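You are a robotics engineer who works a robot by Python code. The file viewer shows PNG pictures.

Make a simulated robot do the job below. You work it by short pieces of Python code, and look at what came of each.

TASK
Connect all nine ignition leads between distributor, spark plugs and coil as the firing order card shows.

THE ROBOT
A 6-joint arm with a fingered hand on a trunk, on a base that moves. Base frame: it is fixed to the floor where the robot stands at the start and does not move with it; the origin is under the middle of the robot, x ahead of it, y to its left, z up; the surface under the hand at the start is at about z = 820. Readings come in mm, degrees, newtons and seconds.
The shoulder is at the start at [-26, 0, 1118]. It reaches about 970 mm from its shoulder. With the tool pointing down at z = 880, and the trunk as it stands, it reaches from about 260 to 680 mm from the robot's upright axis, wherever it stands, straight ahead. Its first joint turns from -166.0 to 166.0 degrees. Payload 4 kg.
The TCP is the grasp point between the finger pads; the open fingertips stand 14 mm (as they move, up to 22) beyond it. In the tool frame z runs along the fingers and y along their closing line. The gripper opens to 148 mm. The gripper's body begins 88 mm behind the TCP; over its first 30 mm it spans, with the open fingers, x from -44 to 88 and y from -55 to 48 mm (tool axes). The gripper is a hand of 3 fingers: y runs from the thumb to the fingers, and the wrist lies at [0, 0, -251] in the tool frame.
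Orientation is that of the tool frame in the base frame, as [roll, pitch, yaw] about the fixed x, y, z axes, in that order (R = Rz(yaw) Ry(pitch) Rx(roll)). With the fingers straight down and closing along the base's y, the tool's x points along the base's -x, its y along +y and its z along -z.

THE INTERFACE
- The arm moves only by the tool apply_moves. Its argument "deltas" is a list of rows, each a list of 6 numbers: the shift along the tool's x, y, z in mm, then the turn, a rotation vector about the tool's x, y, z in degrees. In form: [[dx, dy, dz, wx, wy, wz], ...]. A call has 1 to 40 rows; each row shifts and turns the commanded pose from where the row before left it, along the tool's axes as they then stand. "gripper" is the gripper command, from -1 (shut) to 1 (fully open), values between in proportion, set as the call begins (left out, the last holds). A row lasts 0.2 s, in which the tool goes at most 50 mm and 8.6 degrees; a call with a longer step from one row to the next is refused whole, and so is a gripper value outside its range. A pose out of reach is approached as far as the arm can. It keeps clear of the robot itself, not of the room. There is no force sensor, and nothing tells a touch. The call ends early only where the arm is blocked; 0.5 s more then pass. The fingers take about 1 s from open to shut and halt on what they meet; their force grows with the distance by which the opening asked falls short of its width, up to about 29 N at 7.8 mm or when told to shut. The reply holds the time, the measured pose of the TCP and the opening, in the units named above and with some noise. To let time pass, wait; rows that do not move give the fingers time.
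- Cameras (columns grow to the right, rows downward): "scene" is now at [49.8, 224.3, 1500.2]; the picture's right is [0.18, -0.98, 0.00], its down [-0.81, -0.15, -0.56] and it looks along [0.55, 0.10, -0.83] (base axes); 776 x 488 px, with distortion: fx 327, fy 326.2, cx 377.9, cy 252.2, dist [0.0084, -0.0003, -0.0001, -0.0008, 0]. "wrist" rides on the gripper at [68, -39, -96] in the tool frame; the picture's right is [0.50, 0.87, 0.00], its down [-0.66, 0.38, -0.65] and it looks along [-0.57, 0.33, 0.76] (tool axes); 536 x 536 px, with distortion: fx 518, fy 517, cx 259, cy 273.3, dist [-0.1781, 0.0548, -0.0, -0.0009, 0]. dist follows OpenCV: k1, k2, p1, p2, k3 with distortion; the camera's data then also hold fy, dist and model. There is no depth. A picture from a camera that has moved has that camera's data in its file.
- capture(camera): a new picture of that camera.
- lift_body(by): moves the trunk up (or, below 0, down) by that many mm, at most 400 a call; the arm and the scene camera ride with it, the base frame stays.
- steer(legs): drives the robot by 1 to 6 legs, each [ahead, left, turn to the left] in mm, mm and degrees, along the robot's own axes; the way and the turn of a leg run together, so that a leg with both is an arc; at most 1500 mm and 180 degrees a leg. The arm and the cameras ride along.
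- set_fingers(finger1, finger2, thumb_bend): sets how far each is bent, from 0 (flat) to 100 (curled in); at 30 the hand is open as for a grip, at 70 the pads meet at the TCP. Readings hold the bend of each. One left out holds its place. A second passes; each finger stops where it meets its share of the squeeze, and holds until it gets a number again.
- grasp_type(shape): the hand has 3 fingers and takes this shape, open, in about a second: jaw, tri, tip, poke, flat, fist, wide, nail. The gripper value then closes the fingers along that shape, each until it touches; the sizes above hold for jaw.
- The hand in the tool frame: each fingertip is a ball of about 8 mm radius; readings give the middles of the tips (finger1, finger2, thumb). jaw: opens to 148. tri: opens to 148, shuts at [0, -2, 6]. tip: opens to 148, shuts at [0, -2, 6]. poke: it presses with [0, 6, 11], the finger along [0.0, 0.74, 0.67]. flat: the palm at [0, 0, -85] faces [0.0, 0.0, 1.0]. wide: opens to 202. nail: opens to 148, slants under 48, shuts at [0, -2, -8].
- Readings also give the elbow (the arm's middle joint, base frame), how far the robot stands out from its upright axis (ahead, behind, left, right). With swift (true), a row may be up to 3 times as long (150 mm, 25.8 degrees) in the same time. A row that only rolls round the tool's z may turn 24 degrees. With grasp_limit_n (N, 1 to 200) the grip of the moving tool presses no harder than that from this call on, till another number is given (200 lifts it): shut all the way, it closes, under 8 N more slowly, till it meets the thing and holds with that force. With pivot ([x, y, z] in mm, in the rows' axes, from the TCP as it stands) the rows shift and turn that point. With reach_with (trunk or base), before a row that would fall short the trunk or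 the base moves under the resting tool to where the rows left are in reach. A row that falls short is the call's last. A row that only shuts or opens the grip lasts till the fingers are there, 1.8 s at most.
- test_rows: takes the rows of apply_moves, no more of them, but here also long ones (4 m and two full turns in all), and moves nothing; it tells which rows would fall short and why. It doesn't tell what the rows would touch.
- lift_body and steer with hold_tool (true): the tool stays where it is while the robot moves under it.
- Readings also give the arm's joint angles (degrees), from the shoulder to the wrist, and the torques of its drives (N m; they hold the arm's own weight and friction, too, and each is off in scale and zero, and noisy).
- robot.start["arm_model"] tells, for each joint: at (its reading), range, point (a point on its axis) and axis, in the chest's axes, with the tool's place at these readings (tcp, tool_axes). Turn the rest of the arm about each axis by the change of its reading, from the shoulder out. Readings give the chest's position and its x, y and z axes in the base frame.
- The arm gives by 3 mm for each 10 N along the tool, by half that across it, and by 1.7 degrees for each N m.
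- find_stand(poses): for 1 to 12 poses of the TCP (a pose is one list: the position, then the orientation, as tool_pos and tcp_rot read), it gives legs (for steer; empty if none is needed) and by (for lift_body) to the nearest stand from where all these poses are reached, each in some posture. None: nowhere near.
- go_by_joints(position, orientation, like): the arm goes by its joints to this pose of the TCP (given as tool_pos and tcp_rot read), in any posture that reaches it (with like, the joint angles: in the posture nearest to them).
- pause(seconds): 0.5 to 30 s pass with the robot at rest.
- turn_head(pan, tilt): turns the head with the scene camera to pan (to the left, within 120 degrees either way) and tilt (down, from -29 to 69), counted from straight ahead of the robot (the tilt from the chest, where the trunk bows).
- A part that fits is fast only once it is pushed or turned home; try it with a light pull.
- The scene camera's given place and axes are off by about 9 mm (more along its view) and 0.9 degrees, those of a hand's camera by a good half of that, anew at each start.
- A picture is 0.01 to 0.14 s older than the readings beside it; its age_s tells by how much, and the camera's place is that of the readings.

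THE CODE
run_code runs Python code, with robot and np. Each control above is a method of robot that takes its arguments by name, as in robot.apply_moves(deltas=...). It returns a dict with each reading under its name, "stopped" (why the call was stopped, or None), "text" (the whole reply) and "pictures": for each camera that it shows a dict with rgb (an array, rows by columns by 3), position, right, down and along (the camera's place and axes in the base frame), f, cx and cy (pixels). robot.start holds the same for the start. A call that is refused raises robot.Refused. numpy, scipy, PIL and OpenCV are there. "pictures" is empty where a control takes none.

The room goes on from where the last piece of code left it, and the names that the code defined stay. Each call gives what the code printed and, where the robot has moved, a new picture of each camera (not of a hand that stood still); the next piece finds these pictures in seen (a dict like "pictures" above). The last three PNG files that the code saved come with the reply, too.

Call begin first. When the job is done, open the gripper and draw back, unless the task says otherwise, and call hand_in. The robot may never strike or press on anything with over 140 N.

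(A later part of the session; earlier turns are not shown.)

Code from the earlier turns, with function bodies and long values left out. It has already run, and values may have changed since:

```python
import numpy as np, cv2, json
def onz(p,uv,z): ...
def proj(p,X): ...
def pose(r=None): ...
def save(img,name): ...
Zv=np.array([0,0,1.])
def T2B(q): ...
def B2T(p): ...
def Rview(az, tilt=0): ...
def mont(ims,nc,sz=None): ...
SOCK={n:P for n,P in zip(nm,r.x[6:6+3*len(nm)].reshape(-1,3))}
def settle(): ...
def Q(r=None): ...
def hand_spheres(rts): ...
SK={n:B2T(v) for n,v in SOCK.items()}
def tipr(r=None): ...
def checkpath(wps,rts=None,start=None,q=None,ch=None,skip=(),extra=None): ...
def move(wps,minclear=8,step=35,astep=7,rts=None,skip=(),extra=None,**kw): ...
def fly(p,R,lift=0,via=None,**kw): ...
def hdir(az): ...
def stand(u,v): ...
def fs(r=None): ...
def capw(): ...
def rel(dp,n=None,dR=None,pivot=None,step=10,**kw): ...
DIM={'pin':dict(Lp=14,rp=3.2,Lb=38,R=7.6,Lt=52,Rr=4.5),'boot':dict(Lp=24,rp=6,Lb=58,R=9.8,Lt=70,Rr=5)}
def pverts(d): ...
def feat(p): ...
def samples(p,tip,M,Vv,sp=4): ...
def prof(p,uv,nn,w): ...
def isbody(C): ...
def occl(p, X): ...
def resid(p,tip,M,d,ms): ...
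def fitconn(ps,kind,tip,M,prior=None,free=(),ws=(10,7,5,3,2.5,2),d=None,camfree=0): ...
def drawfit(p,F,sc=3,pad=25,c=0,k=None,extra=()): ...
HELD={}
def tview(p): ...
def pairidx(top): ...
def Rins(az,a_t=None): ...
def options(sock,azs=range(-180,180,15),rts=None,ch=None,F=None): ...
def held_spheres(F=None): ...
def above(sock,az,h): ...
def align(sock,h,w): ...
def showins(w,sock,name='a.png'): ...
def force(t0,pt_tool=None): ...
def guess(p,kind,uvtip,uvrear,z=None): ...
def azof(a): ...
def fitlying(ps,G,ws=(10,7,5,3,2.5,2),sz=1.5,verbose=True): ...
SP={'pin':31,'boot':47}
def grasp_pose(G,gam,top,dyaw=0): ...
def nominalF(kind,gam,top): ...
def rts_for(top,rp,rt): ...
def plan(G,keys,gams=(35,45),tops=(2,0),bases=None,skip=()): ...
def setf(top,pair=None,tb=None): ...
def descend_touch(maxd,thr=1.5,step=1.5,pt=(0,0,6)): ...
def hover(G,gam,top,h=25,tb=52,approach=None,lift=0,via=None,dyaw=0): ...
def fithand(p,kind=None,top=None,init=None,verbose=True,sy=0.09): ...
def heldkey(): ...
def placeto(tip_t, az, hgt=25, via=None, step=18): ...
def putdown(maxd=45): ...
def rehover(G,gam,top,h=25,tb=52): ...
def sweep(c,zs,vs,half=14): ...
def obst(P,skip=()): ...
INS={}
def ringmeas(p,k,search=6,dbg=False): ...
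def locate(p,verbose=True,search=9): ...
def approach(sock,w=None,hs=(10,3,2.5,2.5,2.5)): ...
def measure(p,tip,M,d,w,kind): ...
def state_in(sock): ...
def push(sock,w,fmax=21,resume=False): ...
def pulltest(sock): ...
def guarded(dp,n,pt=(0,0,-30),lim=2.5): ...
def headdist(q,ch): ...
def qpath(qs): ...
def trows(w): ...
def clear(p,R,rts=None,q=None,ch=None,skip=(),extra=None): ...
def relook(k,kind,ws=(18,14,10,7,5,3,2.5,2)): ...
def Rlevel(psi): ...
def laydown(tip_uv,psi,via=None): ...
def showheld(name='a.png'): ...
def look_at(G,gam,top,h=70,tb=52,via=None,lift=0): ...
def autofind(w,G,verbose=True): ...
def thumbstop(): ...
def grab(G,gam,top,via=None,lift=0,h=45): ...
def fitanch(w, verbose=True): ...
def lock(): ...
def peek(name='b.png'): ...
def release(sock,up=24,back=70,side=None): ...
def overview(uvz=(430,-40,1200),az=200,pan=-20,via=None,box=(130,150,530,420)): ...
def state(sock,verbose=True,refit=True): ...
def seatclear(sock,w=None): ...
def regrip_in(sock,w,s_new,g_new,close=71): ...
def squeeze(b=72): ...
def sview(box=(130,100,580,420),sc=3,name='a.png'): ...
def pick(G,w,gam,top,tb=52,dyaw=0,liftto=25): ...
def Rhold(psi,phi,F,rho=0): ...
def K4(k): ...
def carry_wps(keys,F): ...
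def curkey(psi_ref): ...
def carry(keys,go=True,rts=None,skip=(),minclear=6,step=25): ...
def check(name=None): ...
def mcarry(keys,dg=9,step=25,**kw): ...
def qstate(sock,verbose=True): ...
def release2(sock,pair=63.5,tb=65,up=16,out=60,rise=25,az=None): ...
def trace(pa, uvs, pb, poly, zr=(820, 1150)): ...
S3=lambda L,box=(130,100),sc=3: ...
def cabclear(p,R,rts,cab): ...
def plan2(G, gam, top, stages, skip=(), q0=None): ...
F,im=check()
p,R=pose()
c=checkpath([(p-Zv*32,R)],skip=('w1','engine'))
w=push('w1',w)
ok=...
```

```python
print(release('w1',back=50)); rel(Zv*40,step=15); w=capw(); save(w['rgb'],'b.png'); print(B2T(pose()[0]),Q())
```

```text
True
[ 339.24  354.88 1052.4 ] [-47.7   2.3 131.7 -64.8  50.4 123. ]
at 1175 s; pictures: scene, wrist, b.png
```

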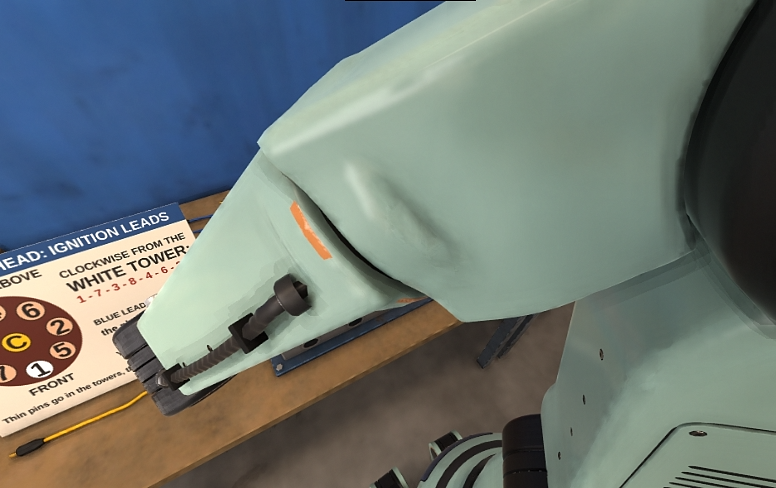

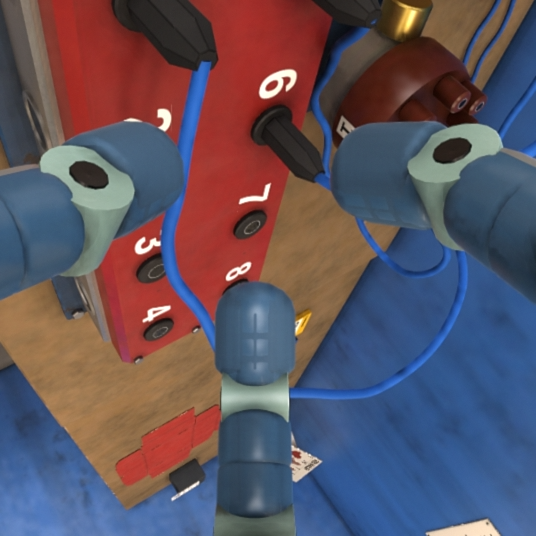

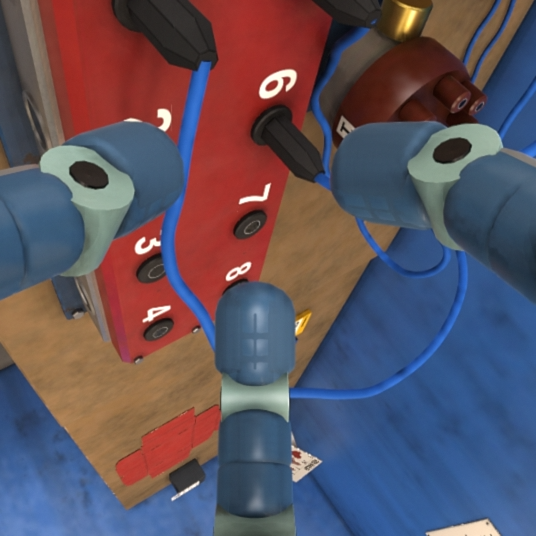

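```python
rel(Zv*50+T2B([30,-20,0]),step=20); s_,w=overview(uvz=(400,150,1230),az=180,pan=-20,box=(200,130,600,430)); save(w['rgb'],'b.png'); print(Q())
```

```text
[  5.8   1.1  87.4   0.8  83.5 -65.5]
at 1186 s; pictures: scene, wrist, a.png, b.png
```

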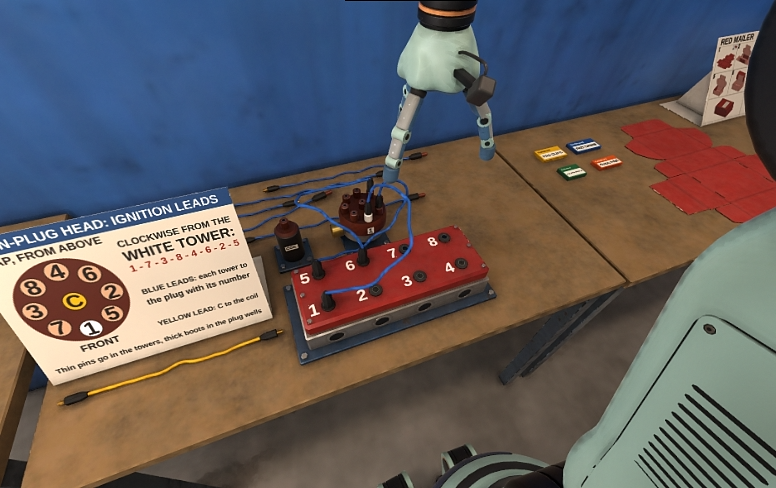

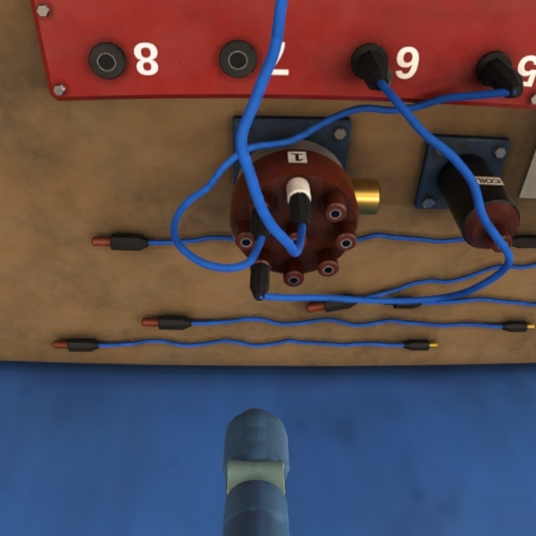

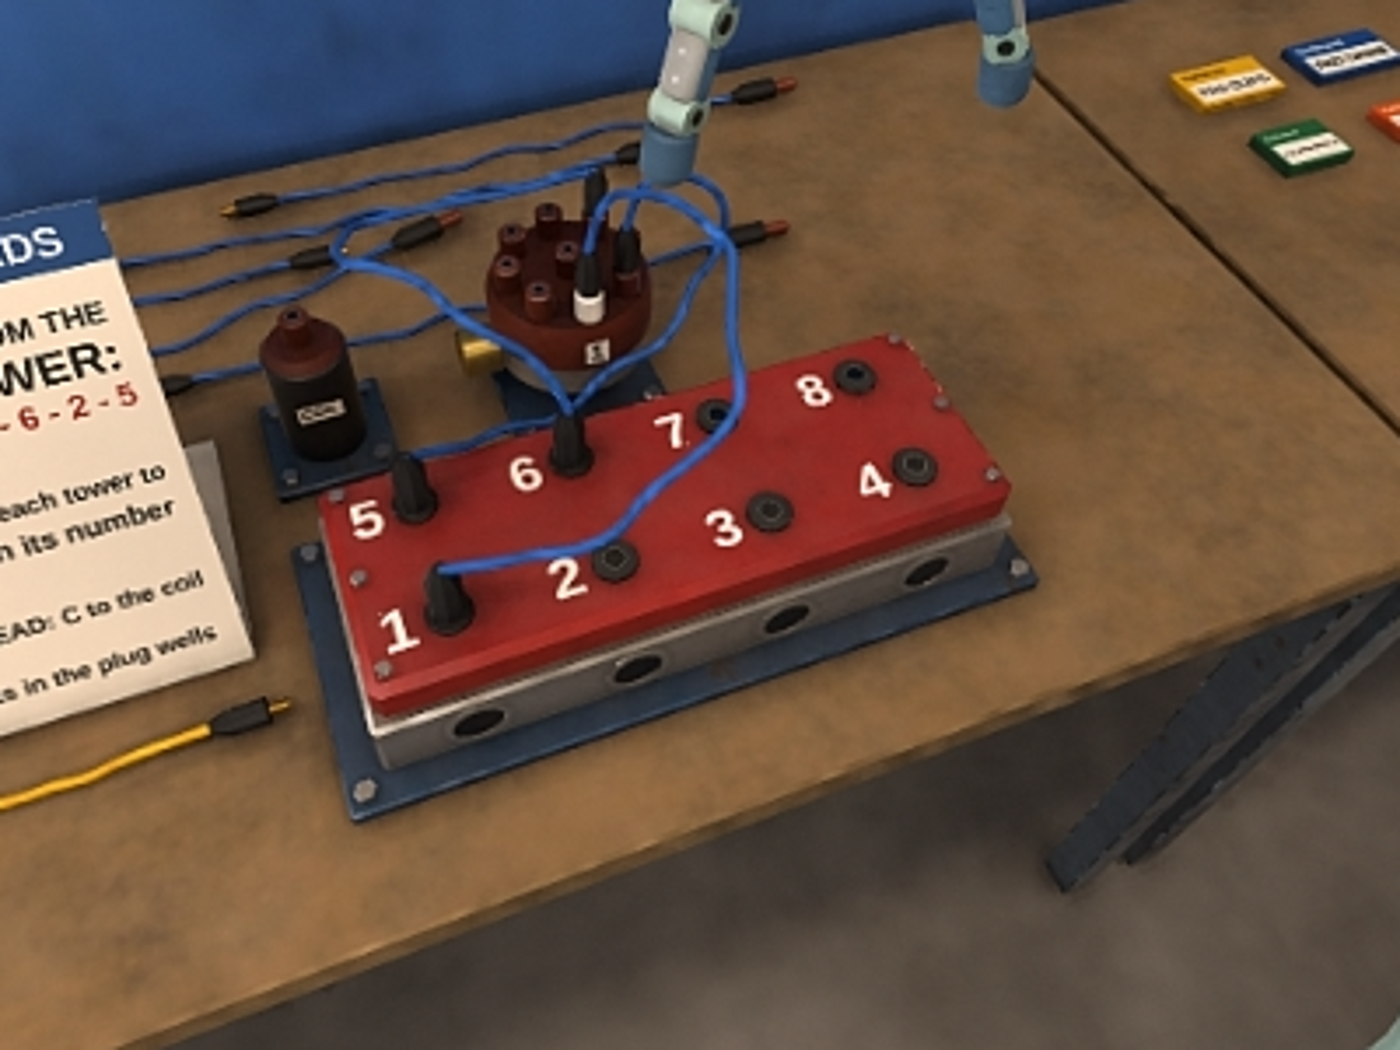

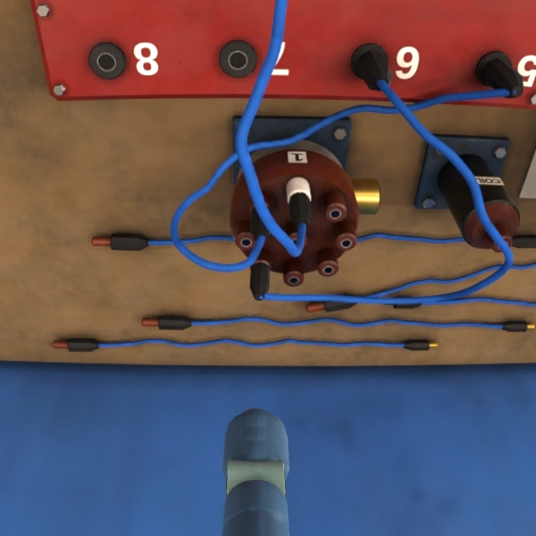

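```python
wA=w; fly(T2B([470,360,1230]),Rview(130,5)); settle(); wB=capw(); fly(T2B([470,0,1210]),Rview(-125,0),via=[T2B([430,180,1240])]); settle(); wC=capw()
save(cv2.resize(wB['rgb'],None,fx=2,fy=2),'a.png'); save(cv2.resize(wC['rgb'],None,fx=2,fy=2),'b.png'); save(cv2.resize(wA['rgb'],None,fx=2,fy=2),'c.png')
```

```text
at 1194 s; pictures: scene, wrist, a.png, b.png, c.png
```

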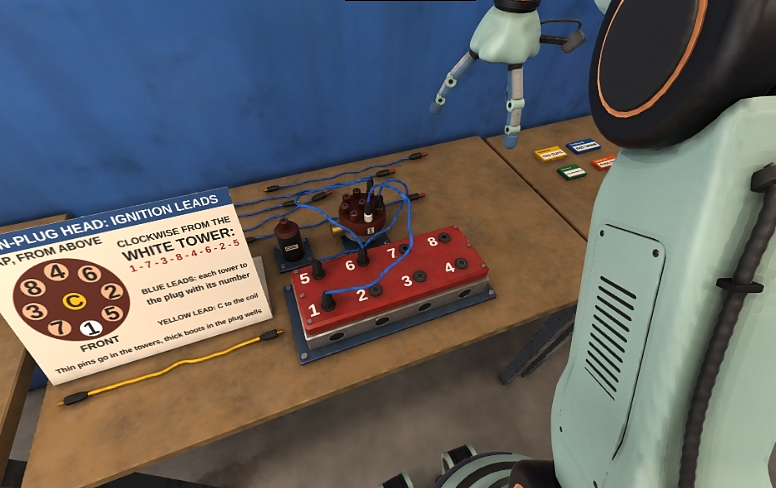

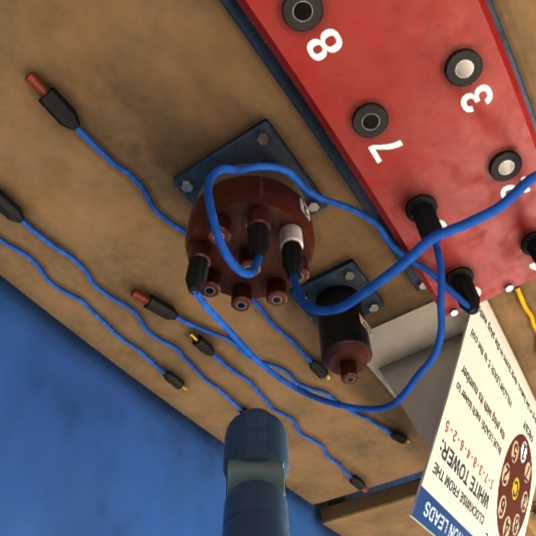

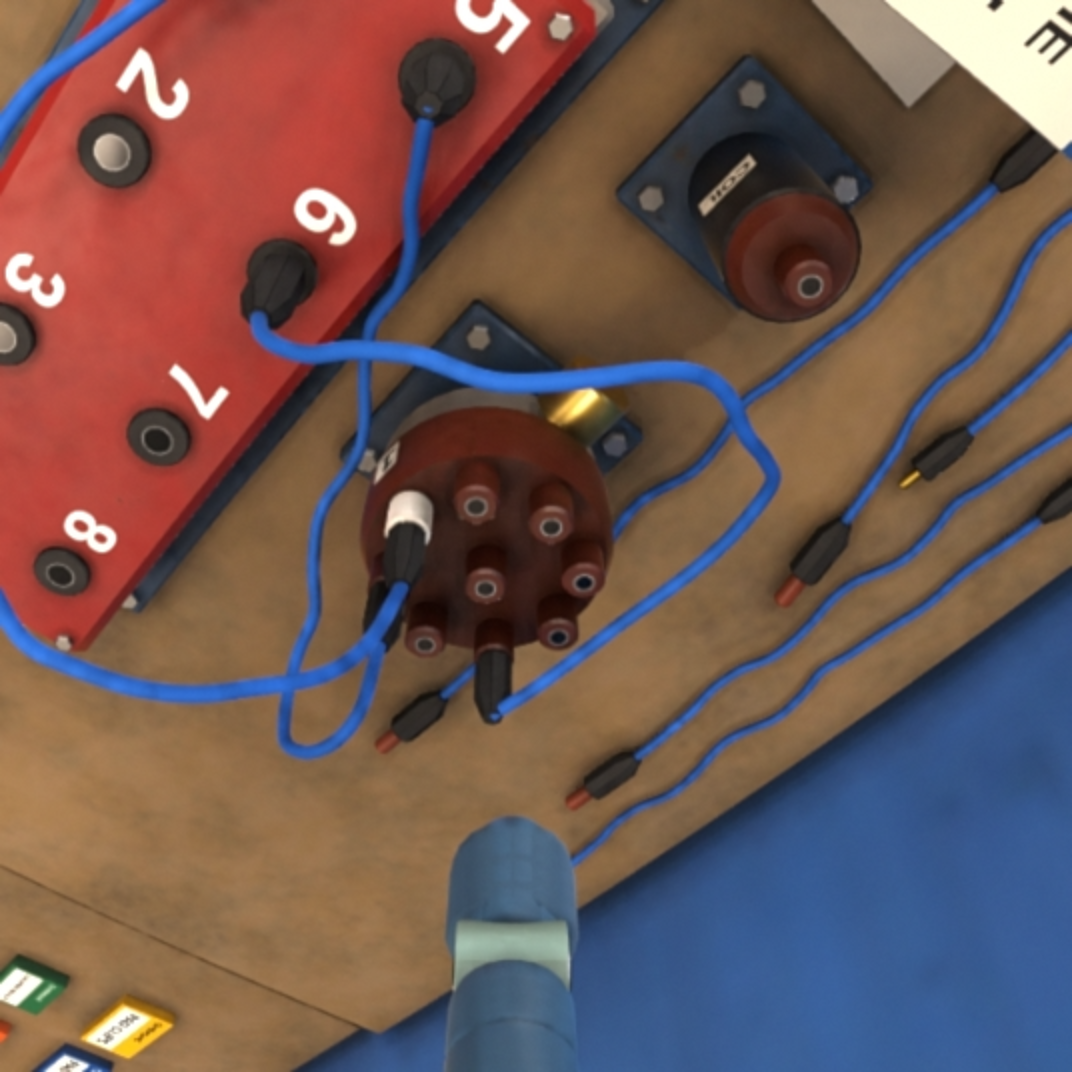

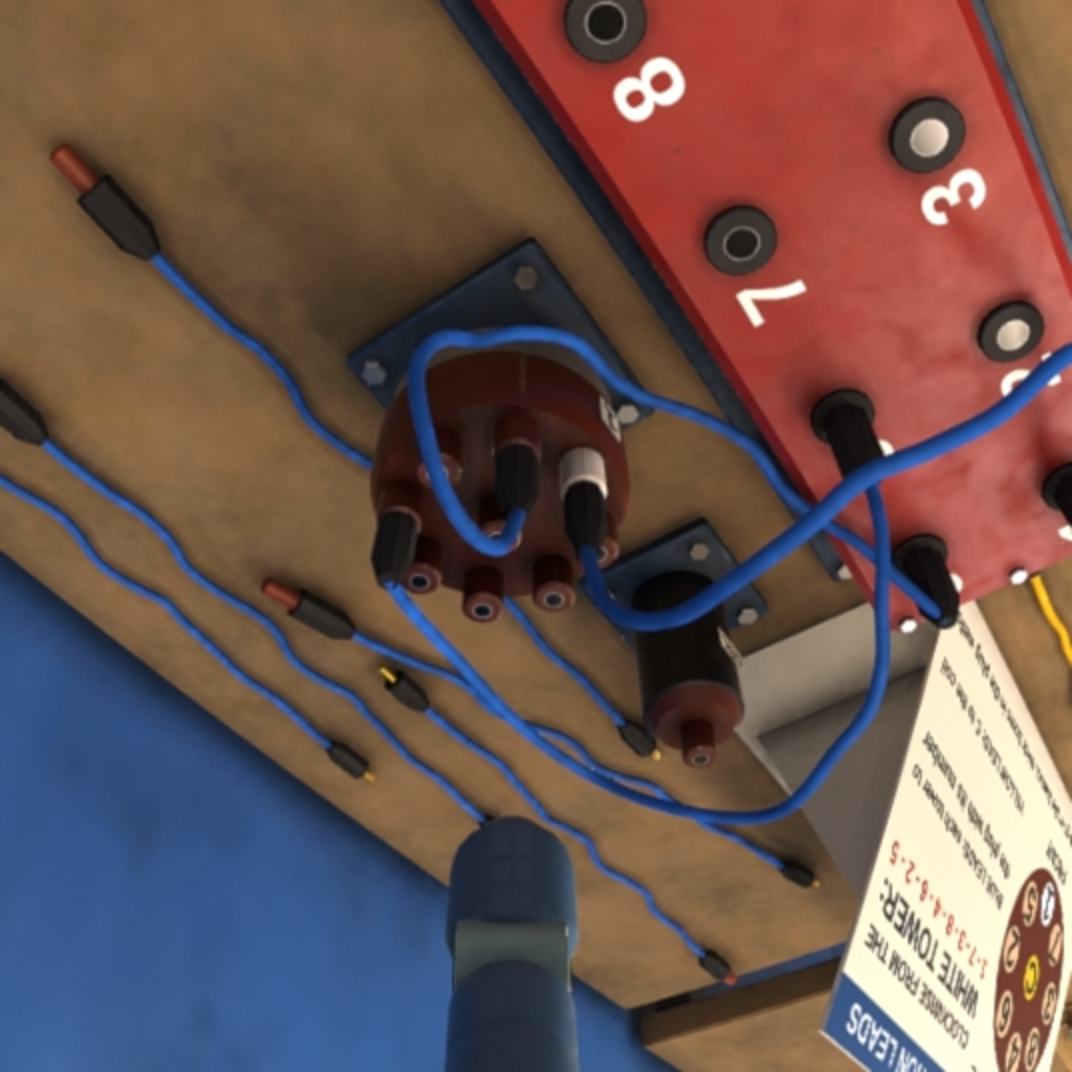

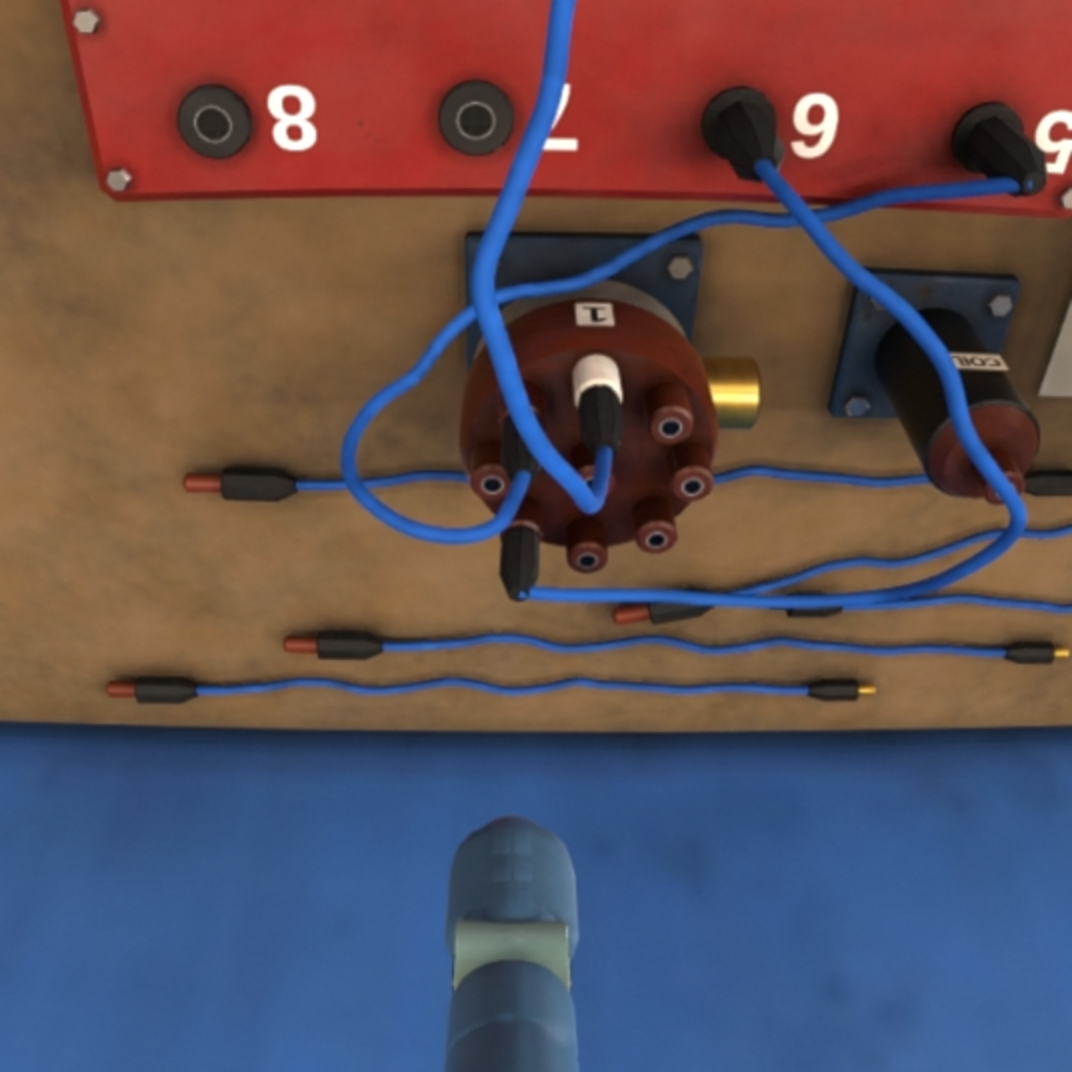

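```python
from scipy.optimize import least_squares
from scipy.interpolate import CubicSpline
def fitcable(A,B,views,init,L=440,n=8):
    A=T2B(A);B=T2B(B); I=np.array([A]+[T2B(x) for x in init]+[B]); d=np.r_[0,np.cumsum(np.linalg.norm(np.diff(I,axis=0),axis=1))]; d/=d[-1]
    t=np.linspace(0,1,n+2); X0=CubicSpline(d,I)(t)[1:-1]; ts=np.linspace(0,1,90); Wm=CubicSpline(t,np.eye(n+2))(ts)
    def curve(x): return Wm@np.vstack([A,x.reshape(-1,3),B])
    def res(x):
        C=curve(x); r=[]
        for p,pts in views:
            P=proj(p,C); a=P[:-1]; b=P[1:]-a; q=np.array(pts,float)[:,None]-a[None]; s=np.clip((q*b).sum(2)/((b*b).sum(1)+1e-9),0,1); r.append(np.linalg.norm(q-s[...,None]*b,axis=2).min(1)/2)
        seg=np.linalg.norm(np.diff(C,axis=0),axis=1); r.append((seg-L/89)*1.0); r.append(np.diff(C,2,axis=0).ravel()*1.2)
        return np.concatenate(r)
    s=least_squares(res,X0.ravel(),max_nfev=40); C=curve(s.x); k=sum(len(v[1]) for v in views)
    print('px rms %.1f len %.0f'%(np.sqrt(np.mean(s.fun[:k]**2))*2,np.linalg.norm(np.diff(C,axis=0),axis=1).sum())); print([tuple(int(z) for z in B2T(c)) for c in C[::8]]); return C
H=lambda L:[(x/2,y/2) for x,y in L]
CAB={}
CAB[6]=fitcable((637.6,148.5,990),(457,231,968),[(wA,H([(600,596),(760,602),(900,594),(985,565),(1018,520),(965,430),(940,355),(850,270),(790,200)])),(wB,H([(560,670),(690,575),(770,480),(738,410),(690,372),(540,382),(420,356),(300,352)])),(wC,H([(430,635),(520,725),(620,785),(740,818),(810,785),(875,700),(882,590),(876,500)]))],[(630,230,1000),(590,320,1020),(520,290,1030),(470,245,1000)])
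CAB[5]=fitcable((575,149,990),(457,331,968),[(wA,H([(510,510),(450,537),(380,510),(348,455),(410,380),(470,312),(590,278),(710,218),(820,215),(920,192)])),(wB,H([(365,700),(310,752),(284,720),(312,610),(325,500),(364,420),(372,325),(408,270),(415,190)])),(wC,H([(495,548),(445,490),(418,400),(440,342),(530,333),(630,390),(740,440),(810,510),(900,580)]))],[(570,130,1030),(540,85,1000),(515,110,950),(495,220,945)])
CAB[1]=fitcable((562.6,180,990),(377,331,968),[(wA,H([(600,490),(590,508),(530,430),(485,290),(520,180),(555,70),(563,5)])),(wB,H([(375,635),(300,680),(190,692),(70,665),(5,610),(5,130),(70,60),(150,5)])),(wC,H([(595,585),(645,622),(740,575),(860,485),(980,420),(1065,360)])),(s_,[(200+x/3.5,130+y/3.5) for x,y in [(650,190),(725,240),(735,340),(738,410),(680,465),(600,545),(500,560)]])],[(550,175,1050),(470,150,1080),(390,170,1030),(365,250,990)])
def cabdist(p,R,rts=None,extra=None,keys=None):
    S=np.vstack([hand_spheres(tipr() if rts is None else rts),[0,0,-106,25]]); S=S if extra is None else np.vstack([S,extra]); P=S[:,:3]@R.T+p; out={}
    for k,C in CAB.items():
        d=np.linalg.norm(P[:,None]-C[None],axis=2)-S[:,3:4]-3.4; i=np.unravel_index(d.argmin(),d.shape); out[k]=(round(float(d.min())),int(i[0]))
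    return out
def leans(sock,kind='pin',gam=36,top=2,azs=range(-180,180,20),h=0):
    F=nominalF(kind,gam,top); rts=rts_for(top,15 if kind=='pin' else 17,17 if kind=='pin' else 21)
    for az in azs:
        R=Rins(az,F['a']); p=SOCK[sock]-Zv*(DIM[kind]['Lp']-h)-R@F['tip']; print(az,clear(p,R,rts,skip=(sock,)),cabdist(p,R,rts))
print('C'); leans('tC'); print('coil'); leans('coil')
```

```text
px rms 1.8 len 440
[(637, 148, 990), (646, 188, 984), (653, 228, 980), (652, 269, 980), (639, 304, 991), (612, 326, 1011), (574, 334, 1025), (544, 317, 1036), (513, 294, 1038), (485, 272, 1027), (468, 246, 1006), (458, 231, 973)]
px rms 1.4 len 444
[(575, 148, 990), (579, 126, 1019), (572, 90, 1009), (571, 81, 972), (562, 99, 936), (541, 128, 917), (534, 167, 907), (515, 201, 902), (501, 236, 908), (491, 270, 923), (474, 299, 942), (458, 327, 965)]
px rms 1.4 len 447
[(562, 180, 990), (553, 174, 1030), (528, 165, 1060), (492, 148, 1074), (453, 138, 1072), (417, 149, 1061), (385, 159, 1040), (366, 184, 1018), (355, 217, 998), (352, 252, 982), (363, 289, 973), (375, 326, 968)]
C
-180 (-16.8, 'in_t1', 18) {6: (-1, 41), 5: (-1, 12), 1: (-23, 36)}
-160 (-2.6, 'in_t1', 18) {6: (16, 10), 5: (10, 13), 1: (-28, 36)}
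-140 (-14.3, 'in_t5', 18) {6: (8, 10), 5: (9, 19), 1: (-13, 24)}
-120 (-6.3, 'in_t5', 18) {6: (3, 10), 5: (0, 22), 1: (-5, 5)}
-100 (0.9, 'in_t1', 2) {6: (1, 10), 5: (5, 22), 1: (-7, 4)}
-80 (1.2, 't2', 17) {6: (1, 10), 5: (5, 3), 1: (8, 4)}
-60 (-6.9, 'in_t6', 18) {6: (4, 10), 5: (-3, 3), 1: (18, 2)}
-40 (-13.7, 'in_t6', 18) {6: (9, 18), 5: (0, 4), 1: (26, 1)}
-20 (1.2, 'in_t6', 18) {6: (7, 18), 5: (13, 3), 1: (33, 1)}
0 (0.7, 't4', 17) {6: (5, 18), 5: (24, 2), 1: (38, 8)}
20 (1.8, 'in_t6', 2) {6: (2, 19), 5: (31, 1), 1: (33, 9)}
40 (0.8, 't8', 17) {6: (-6, 19), 5: (37, 0), 1: (26, 9)}
60 (2.0, 't8', 17) {6: (-4, 20), 5: (34, 9), 1: (18, 10)}
80 (1.1, 't3', 17) {6: (2, 2), 5: (28, 9), 1: (10, 10)}
100 (0.8, 'in_t1', 10) {6: (6, 2), 5: (20, 10), 1: (0, 12)}
120 (1.8, 't7', 17) {6: (8, 41), 5: (12, 10), 1: (-8, 12)}
140 (0.7, 't7', 17) {6: (-3, 41), 5: (3, 11), 1: (-2, 13)}
160 (-3.1, 'in_t1', 18) {6: (-15, 41), 5: (-3, 11), 1: (-12, 30)}
coil
-180 (15.5, 'coilb', 16) {6: (-7, 12), 5: (71, 21), 1: (134, 33)}
-160 (15.5, 'coilb', 16) {6: (-5, 11), 5: (66, 21), 1: (117, 41)}
-140 (15.5, 'coilb', 16) {6: (-16, 33), 5: (56, 41), 1: (96, 40)}
-120 (15.5, 'coilb', 16) {6: (-5, 35), 5: (60, 41), 1: (72, 40)}
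-100 (15.5, 'coilb', 16) {6: (-3, 41), 5: (86, 41), 1: (76, 40)}
-80 (15.5, 'coilb', 16) {6: (-3, 5), 5: (83, 41), 1: (45, 41)}
-60 (15.5, 'coilb', 16) {6: (-13, 4), 5: (72, 41), 1: (49, 41)}
-40 (15.5, 'coilb', 16) {6: (-7, 4), 5: (96, 41), 1: (85, 41)}
-20 (15.5, 'coilb', 16) {6: (-5, 3), 5: (133, 1), 1: (131, 41)}
0 (15.5, 'coilb', 16) {6: (-1, 3), 5: (138, 0), 1: (149, 4)}
20 (10.2, 'card', 30) {6: (9, 3), 5: (142, 0), 1: (161, 4)}
40 (-10.8, 'card', 31) {6: (21, 3), 5: (139, 9), 1: (173, 2)}
60 (-34.1, 'card', 36) {6: (31, 2), 5: (132, 10), 1: (181, 1)}
80 (-36.3, 'card', 36) {6: (39, 2), 5: (125, 11), 1: (185, 8)}
100 (-36.3, 'card', 36) {6: (30, 11), 5: (115, 12), 1: (179, 9)}
120 (-51.1, 'card', 41) {6: (15, 12), 5: (110, 12), 1: (171, 10)}
140 (-43.1, 'card', 41) {6: (0, 12), 5: (108, 31), 1: (157, 12)}
160 (-3.6, 'card', 41) {6: (-12, 12), 5: (89, 20), 1: (143, 32)}
at 1194 s; pictures: none, as the robot has not moved
```

```python
fly(T2B([380,120,1200]),Rview(180,0)); stand(40,320); fly(T2B([370,520,1130]),Rview(170,8),via=[T2B([360,450,1200])]); settle(); w=capw(); save(cv2.resize(w['rgb'],None,fx=2,fy=2),'a.png'); print(Q())
Gy=dict(kind='pin',tip=T2B([409,440,826.4]),a=hdir(-90),z=826.4); Gy=autofind(w,Gy); save(drawfit(w,Gy,k=0),'b.png')
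```

```text
base (array([ 47.16, 318.18]), -0.20000000000000107) None
[-28.9   2.2 104.2   1.   72.9 -21.6]
pin tip [404.79 434.75 825.88] az -89.9 pitch -1.6 roll -5 n 40 33 rms 0.80
at 1203 s; pictures: scene, wrist, a.png, b.png
```

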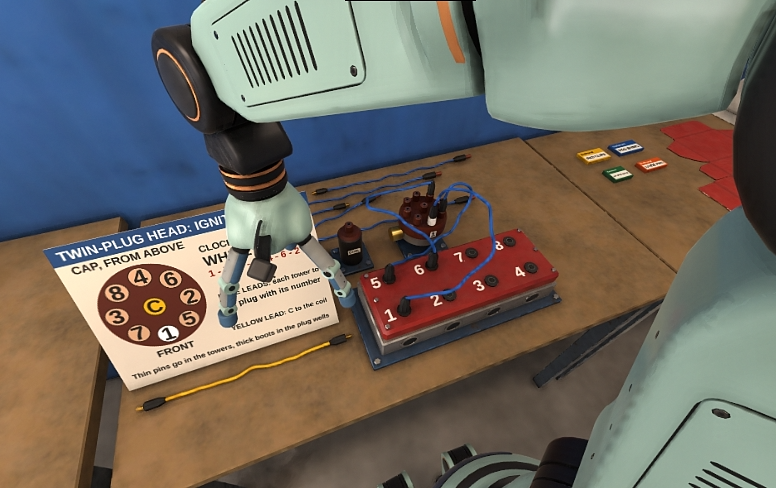

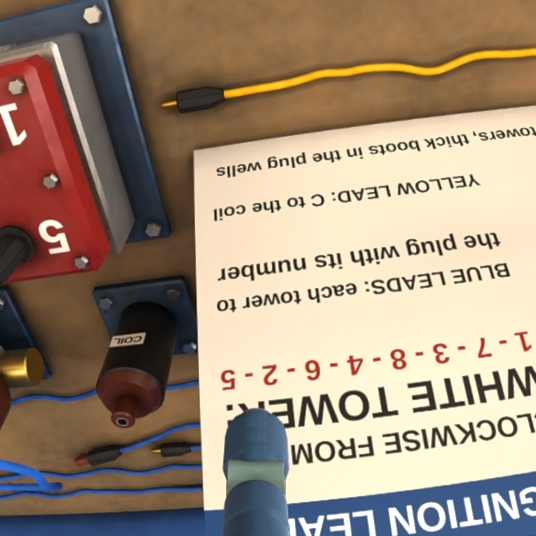

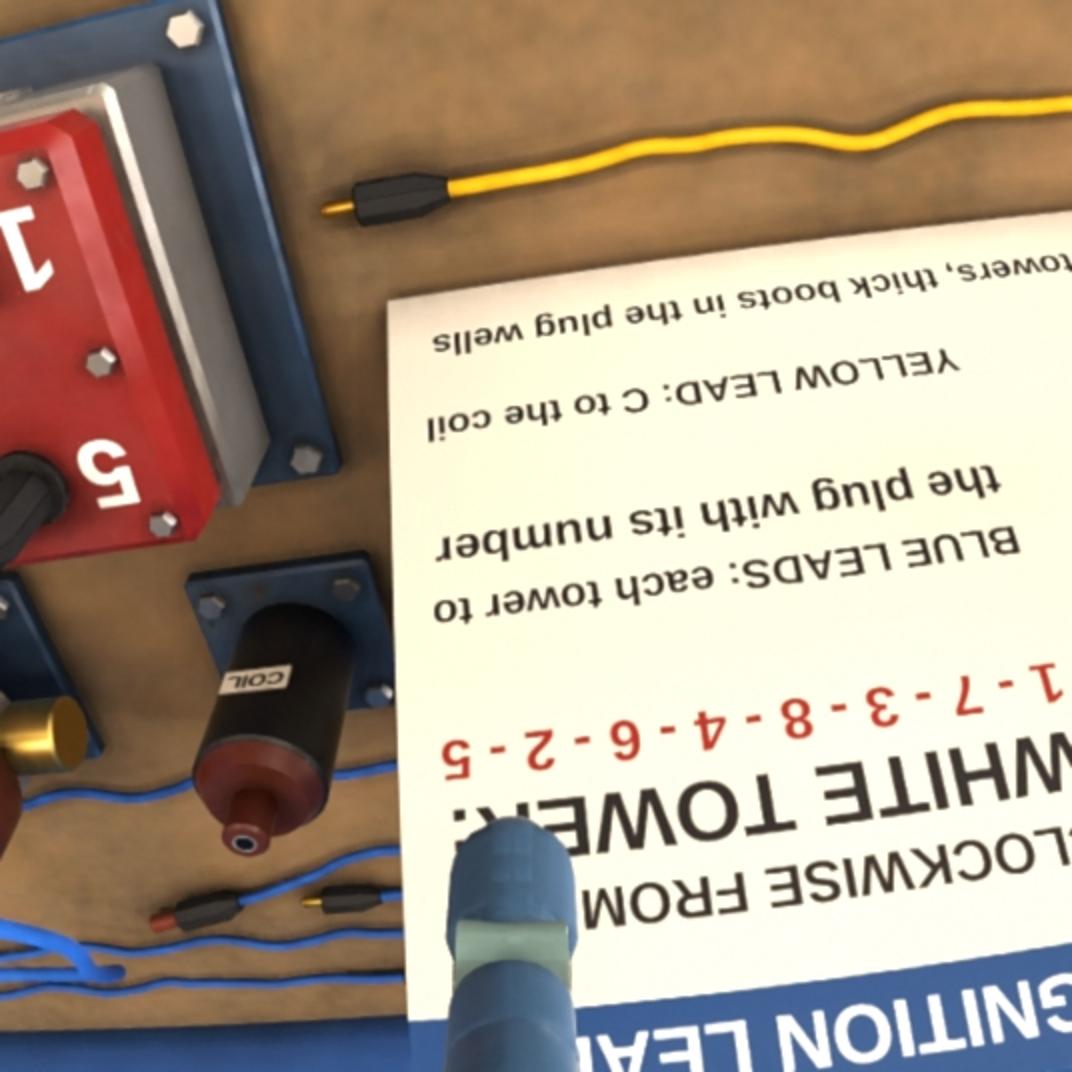

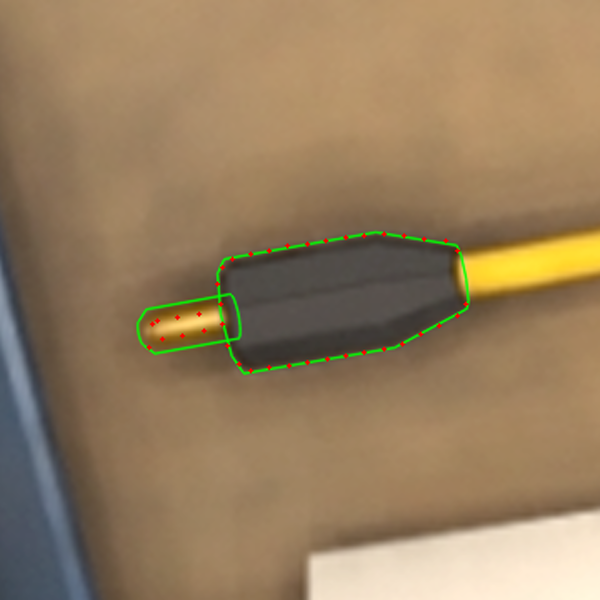

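```python
print(B2T(onz(w,(194,150),819)),B2T(onz(w,(535,106),819)))
G=Gy
for gam in (33,36,40,45):
    p,R=grasp_pose(G,gam,2); print(gam,[clear(p+Zv*h,R,rts_for(2,r,41),skip=('table',)) for h,r in ((0,24),(0,20),(25,31),(45,45))], clear(p,R,rts_for(2,24,41))) 
kC=[([360,440,960],-90,10),([330,380,1040],-90,40),([330,270,1100],-90,54),([470,270,1090],-85,60),([590,215,1075],-82,80),([606,182,1020],-82,90),(SK['tC']+[0,0,18],-82,90)]
for b in [(47,318),(60,270),(90,250)]: plan2(G,35,2,[(b,kC)])
F=nominalF('pin',35,2)
for s in (0,2):
  for az in (-95,-90,-85,-80,-75):
    R=Rins(az,F['a']); p=SOCK['tC']-Zv*(14.8-s)-R@F['tip']; rts=rts_for(2,15,17); print(s,az,clear(p,R,rts,skip=('tC',)),clear(p,R,rts,skip=('tC','t2')),cabdist(p,R,rts))
```

```text
[447.14 451.59 819.  ] [450.   732.72 819.  ]
33 [(-3.3, 'card', 12), (-2.3, 'card', 12), (4.9, 'card', 12), (9.2, 'card', 10)] (-3.3, 'card', 12)
36 [(-2.2, 'card', 12), (-1.3, 'card', 12), (5.9, 'card', 12), (9.7, 'card', 10)] (-2.2, 'card', 12)
40 [(-0.9, 'card', 12), (0.0, 'card', 12), (7.3, 'card', 12), (10.5, 'card', 10)] (-2.1, 'table', 0)
45 [(0.7, 'card', 12), (1.6, 'card', 12), (9.0, 'card', 12), (11.4, 'card', 10)] (-1.9, 'table', 0)
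gam 35 top 2 pick [-41.  53.  96. -44.  76. -16.] (-3.3, 'card', 12)
    (47, 318) from [405. 431. 828.] True 16.6 (3.0, 'card', 12) dq 4.6 [  27.   50.   51.   32.   93. -129.]
gam 35 top 2 pick [-46.  55.  90. -40.  80. -16.] (-3.3, 'card', 12)
    (60, 270) from [405. 431. 828.] True 20.6 (3.0, 'card', 12) dq 4.0 [  23.   44.   64.   33.   86. -130.]
gam 35 top 2 pick [-50.  55.  91. -37.  81. -14.] (-3.3, 'card', 12)
    (90, 250) from [405. 431. 828.] True 17.4 (-1.0, 'head', -1) dq 4.3 [  23.   38.   75.   33.   81. -132.]
0 -95 (1.2, 't2', 17) (1.4, 'in_t1', 2) {6: (1, 10), 5: (12, 22), 1: (-4, 4)}
0 -90 (1.2, 't2', 17) (2.3, 'in_t1', 2) {6: (1, 10), 5: (11, 3), 1: (-1, 4)}
0 -85 (1.3, 't2', 17) (3.6, 'in_t1', 2) {6: (1, 10), 5: (9, 3), 1: (3, 4)}
0 -80 (1.6, 't2', 17) (4.7, 'in_t5', 2) {6: (1, 10), 5: (6, 3), 1: (7, 4)}
0 -75 (2.4, 't2', 17) (3.2, 'in_t5', 2) {6: (2, 10), 5: (3, 3), 1: (10, 3)}
2 -95 (2.3, 'in_t1', 2) (2.3, 'in_t1', 2) {6: (2, 10), 5: (12, 22), 1: (-4, 4)}
2 -90 (3.1, 'in_t1', 2) (3.1, 'in_t1', 2) {6: (2, 10), 5: (12, 3), 1: (-1, 4)}
2 -85 (3.2, 't2', 17) (4.3, 'in_t1', 2) {6: (2, 10), 5: (9, 3), 1: (3, 4)}
2 -80 (3.5, 't2', 17) (5.4, 'in_t5', 2) {6: (3, 10), 5: (7, 3), 1: (7, 4)}
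2 -75 (4.0, 'in_t5', 2) (4.0, 'in_t5', 2) {6: (3, 10), 5: (4, 3), 1: (10, 3)}
at 1203 s; pictures: none, as the robot has not moved
```

```python
def hover2(G,gam,top,dyaw=0,via=None,hs=(90,45,22)):
    ims=[]
    for i,h in enumerate(hs):
        p,R=grasp_pose(G,gam,top,dyaw); setf(top,50 if h>30 else 58,52)
        if i==0: fly(p+Zv*h,R,via=via,step=30)
        else: move([(p+Zv*h,R)],step=12,astep=5,minclear=2)
        settle(); w=capw(); G=autofind(w,G); ims.append(drawfit(w,G,k=0)); save(mont(ims,len(ims),(500,500)),'a.png')
        assert G['inl']>0.7*G['n'] and G['n']>30
    return G,w
p,R=grasp_pose(G,35,2,15); print([clear(p+Zv*h,R,rts_for(2,r,41),skip=('table',)) for h,r in ((0,24),(0,20),(22,31),(45,45))])
G,w=hover2(G,35,2,15); print(Q())
```

```text
[(10.6, 'card', 12), (11.4, 'card', 12), (16.7, 'card', 10), (15.5, 'card', 8)]
pin tip [405.46 434.69 825.97] az -89.4 pitch -2.4 roll 5 n 51 50 rms 0.30
pin tip [404.99 434.27 825.57] az -88.4 pitch -3.4 roll 3 n 97 88 rms 0.47
pin tip [405.73 434.18 826.38] az -89.6 pitch -0.7 roll 2 n 89 82 rms 0.46
[-45.   46.5 107.8 -55.3  70.  -15.9]
at 1213 s; pictures: scene, wrist, a.png
```

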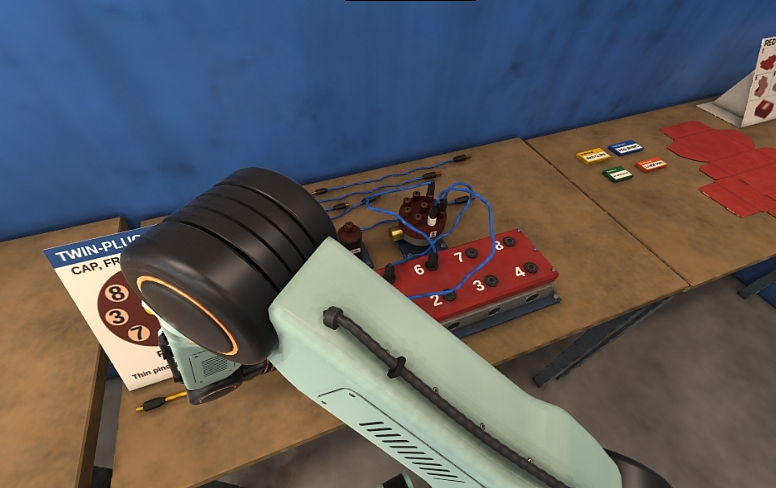

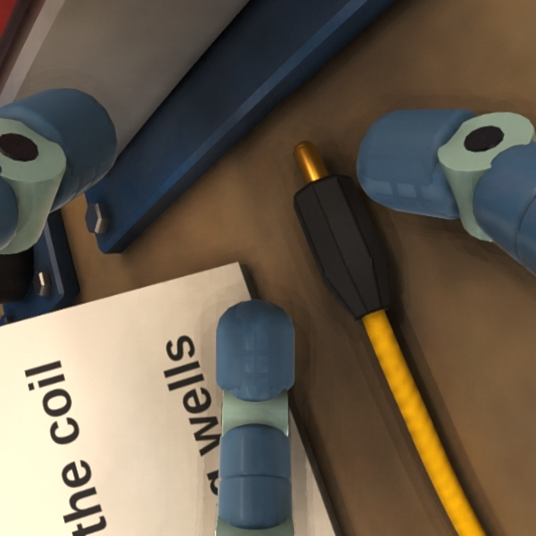

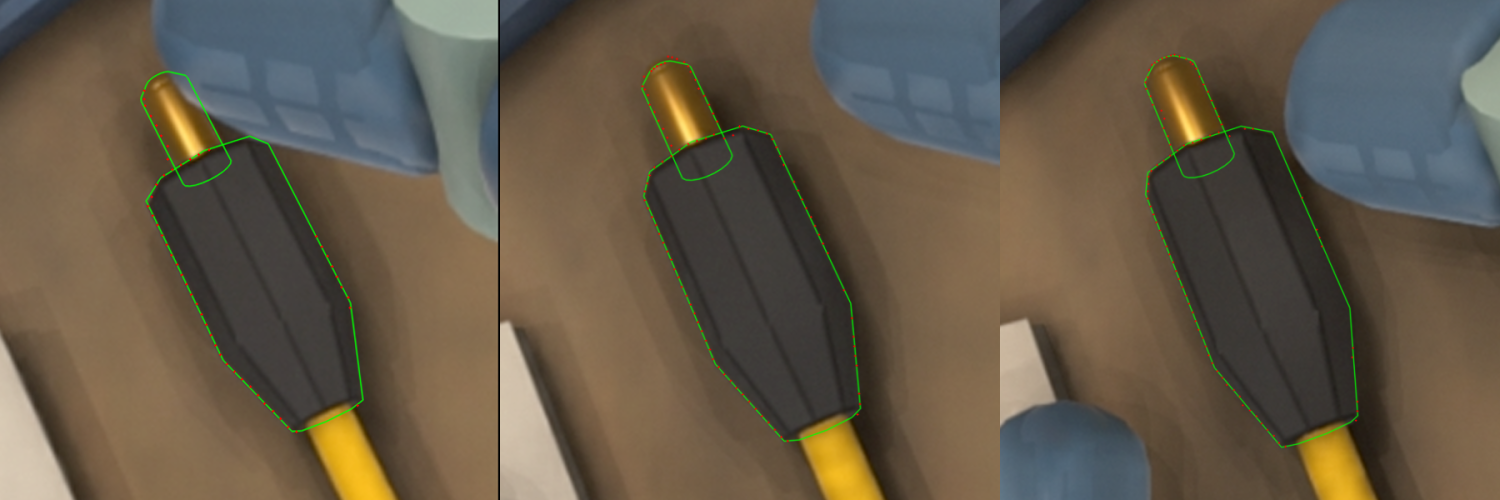

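```python
SP['pin']=33.3; w=pick(G,w,35,2,dyaw=13); SP['pin']=32.5; showheld('a.png'); print(heldkey())
```

```text
(7.7, 'card', 12)
pre [20.6  21.66] touch after 6.0 [-0.56 -0.63  6.73] [20.58 20.69]
in hand: tip [  4.31 -14.25  35.39] gam 38.1 yaw 8.1 s 33.1 off [-0.15  1.48] n 88 80 rms 0.49
bend [66.0, 65.0, 52.0] r [14.06 14.9  40.8 ] z [8.5 8.9 5.8] side [-3.04  2.6   0.  ] gap 32.7
(array([412.12, 431.41, 858.09]), -84.1343577396295, -3.1367304346332587)
at 1229 s; pictures: scene, wrist, a.png
```

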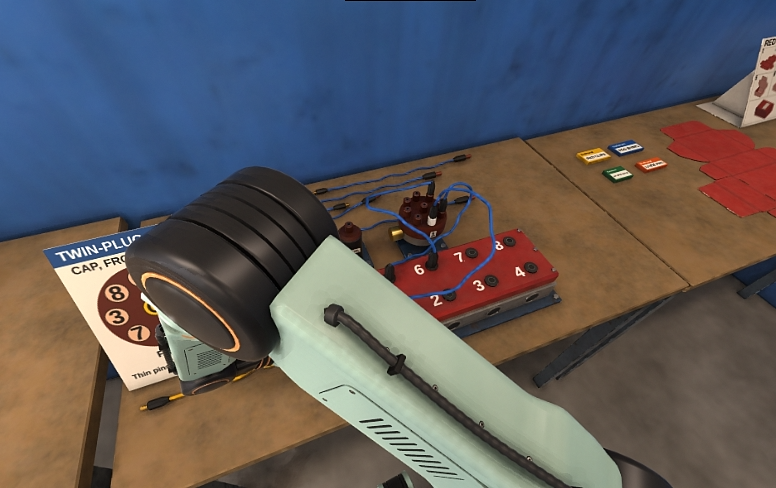

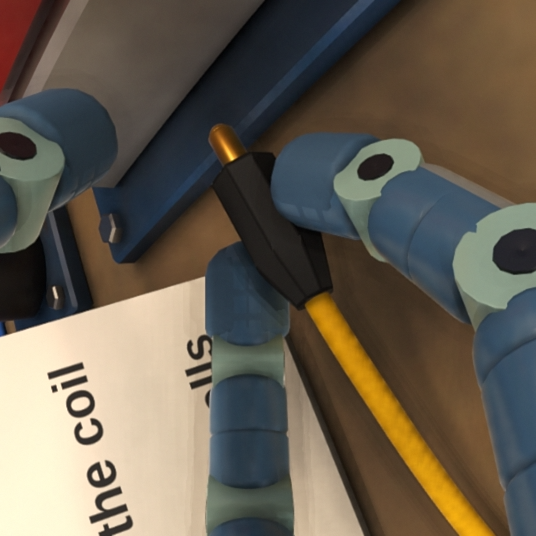

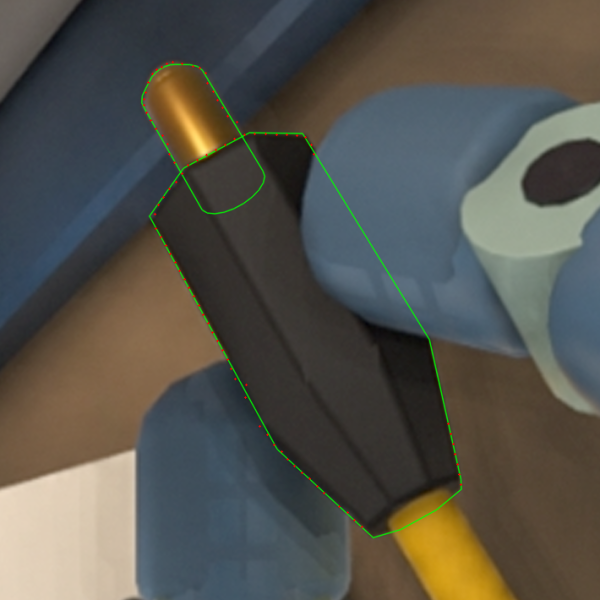

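```python
mcarry([([385,432,880],-80,8)]); w=capw(); save(cv2.resize(w['rgb'],None,fx=2,fy=2),'a.png')
```

```text
gam 40.4 yaw 8.6 s 33.4 off 1.4 90 97 side [-2.4  2.6  0. ] r [13.6 14.9 40.8]
at 1231 s; pictures: scene, wrist, b.png, a.png
```

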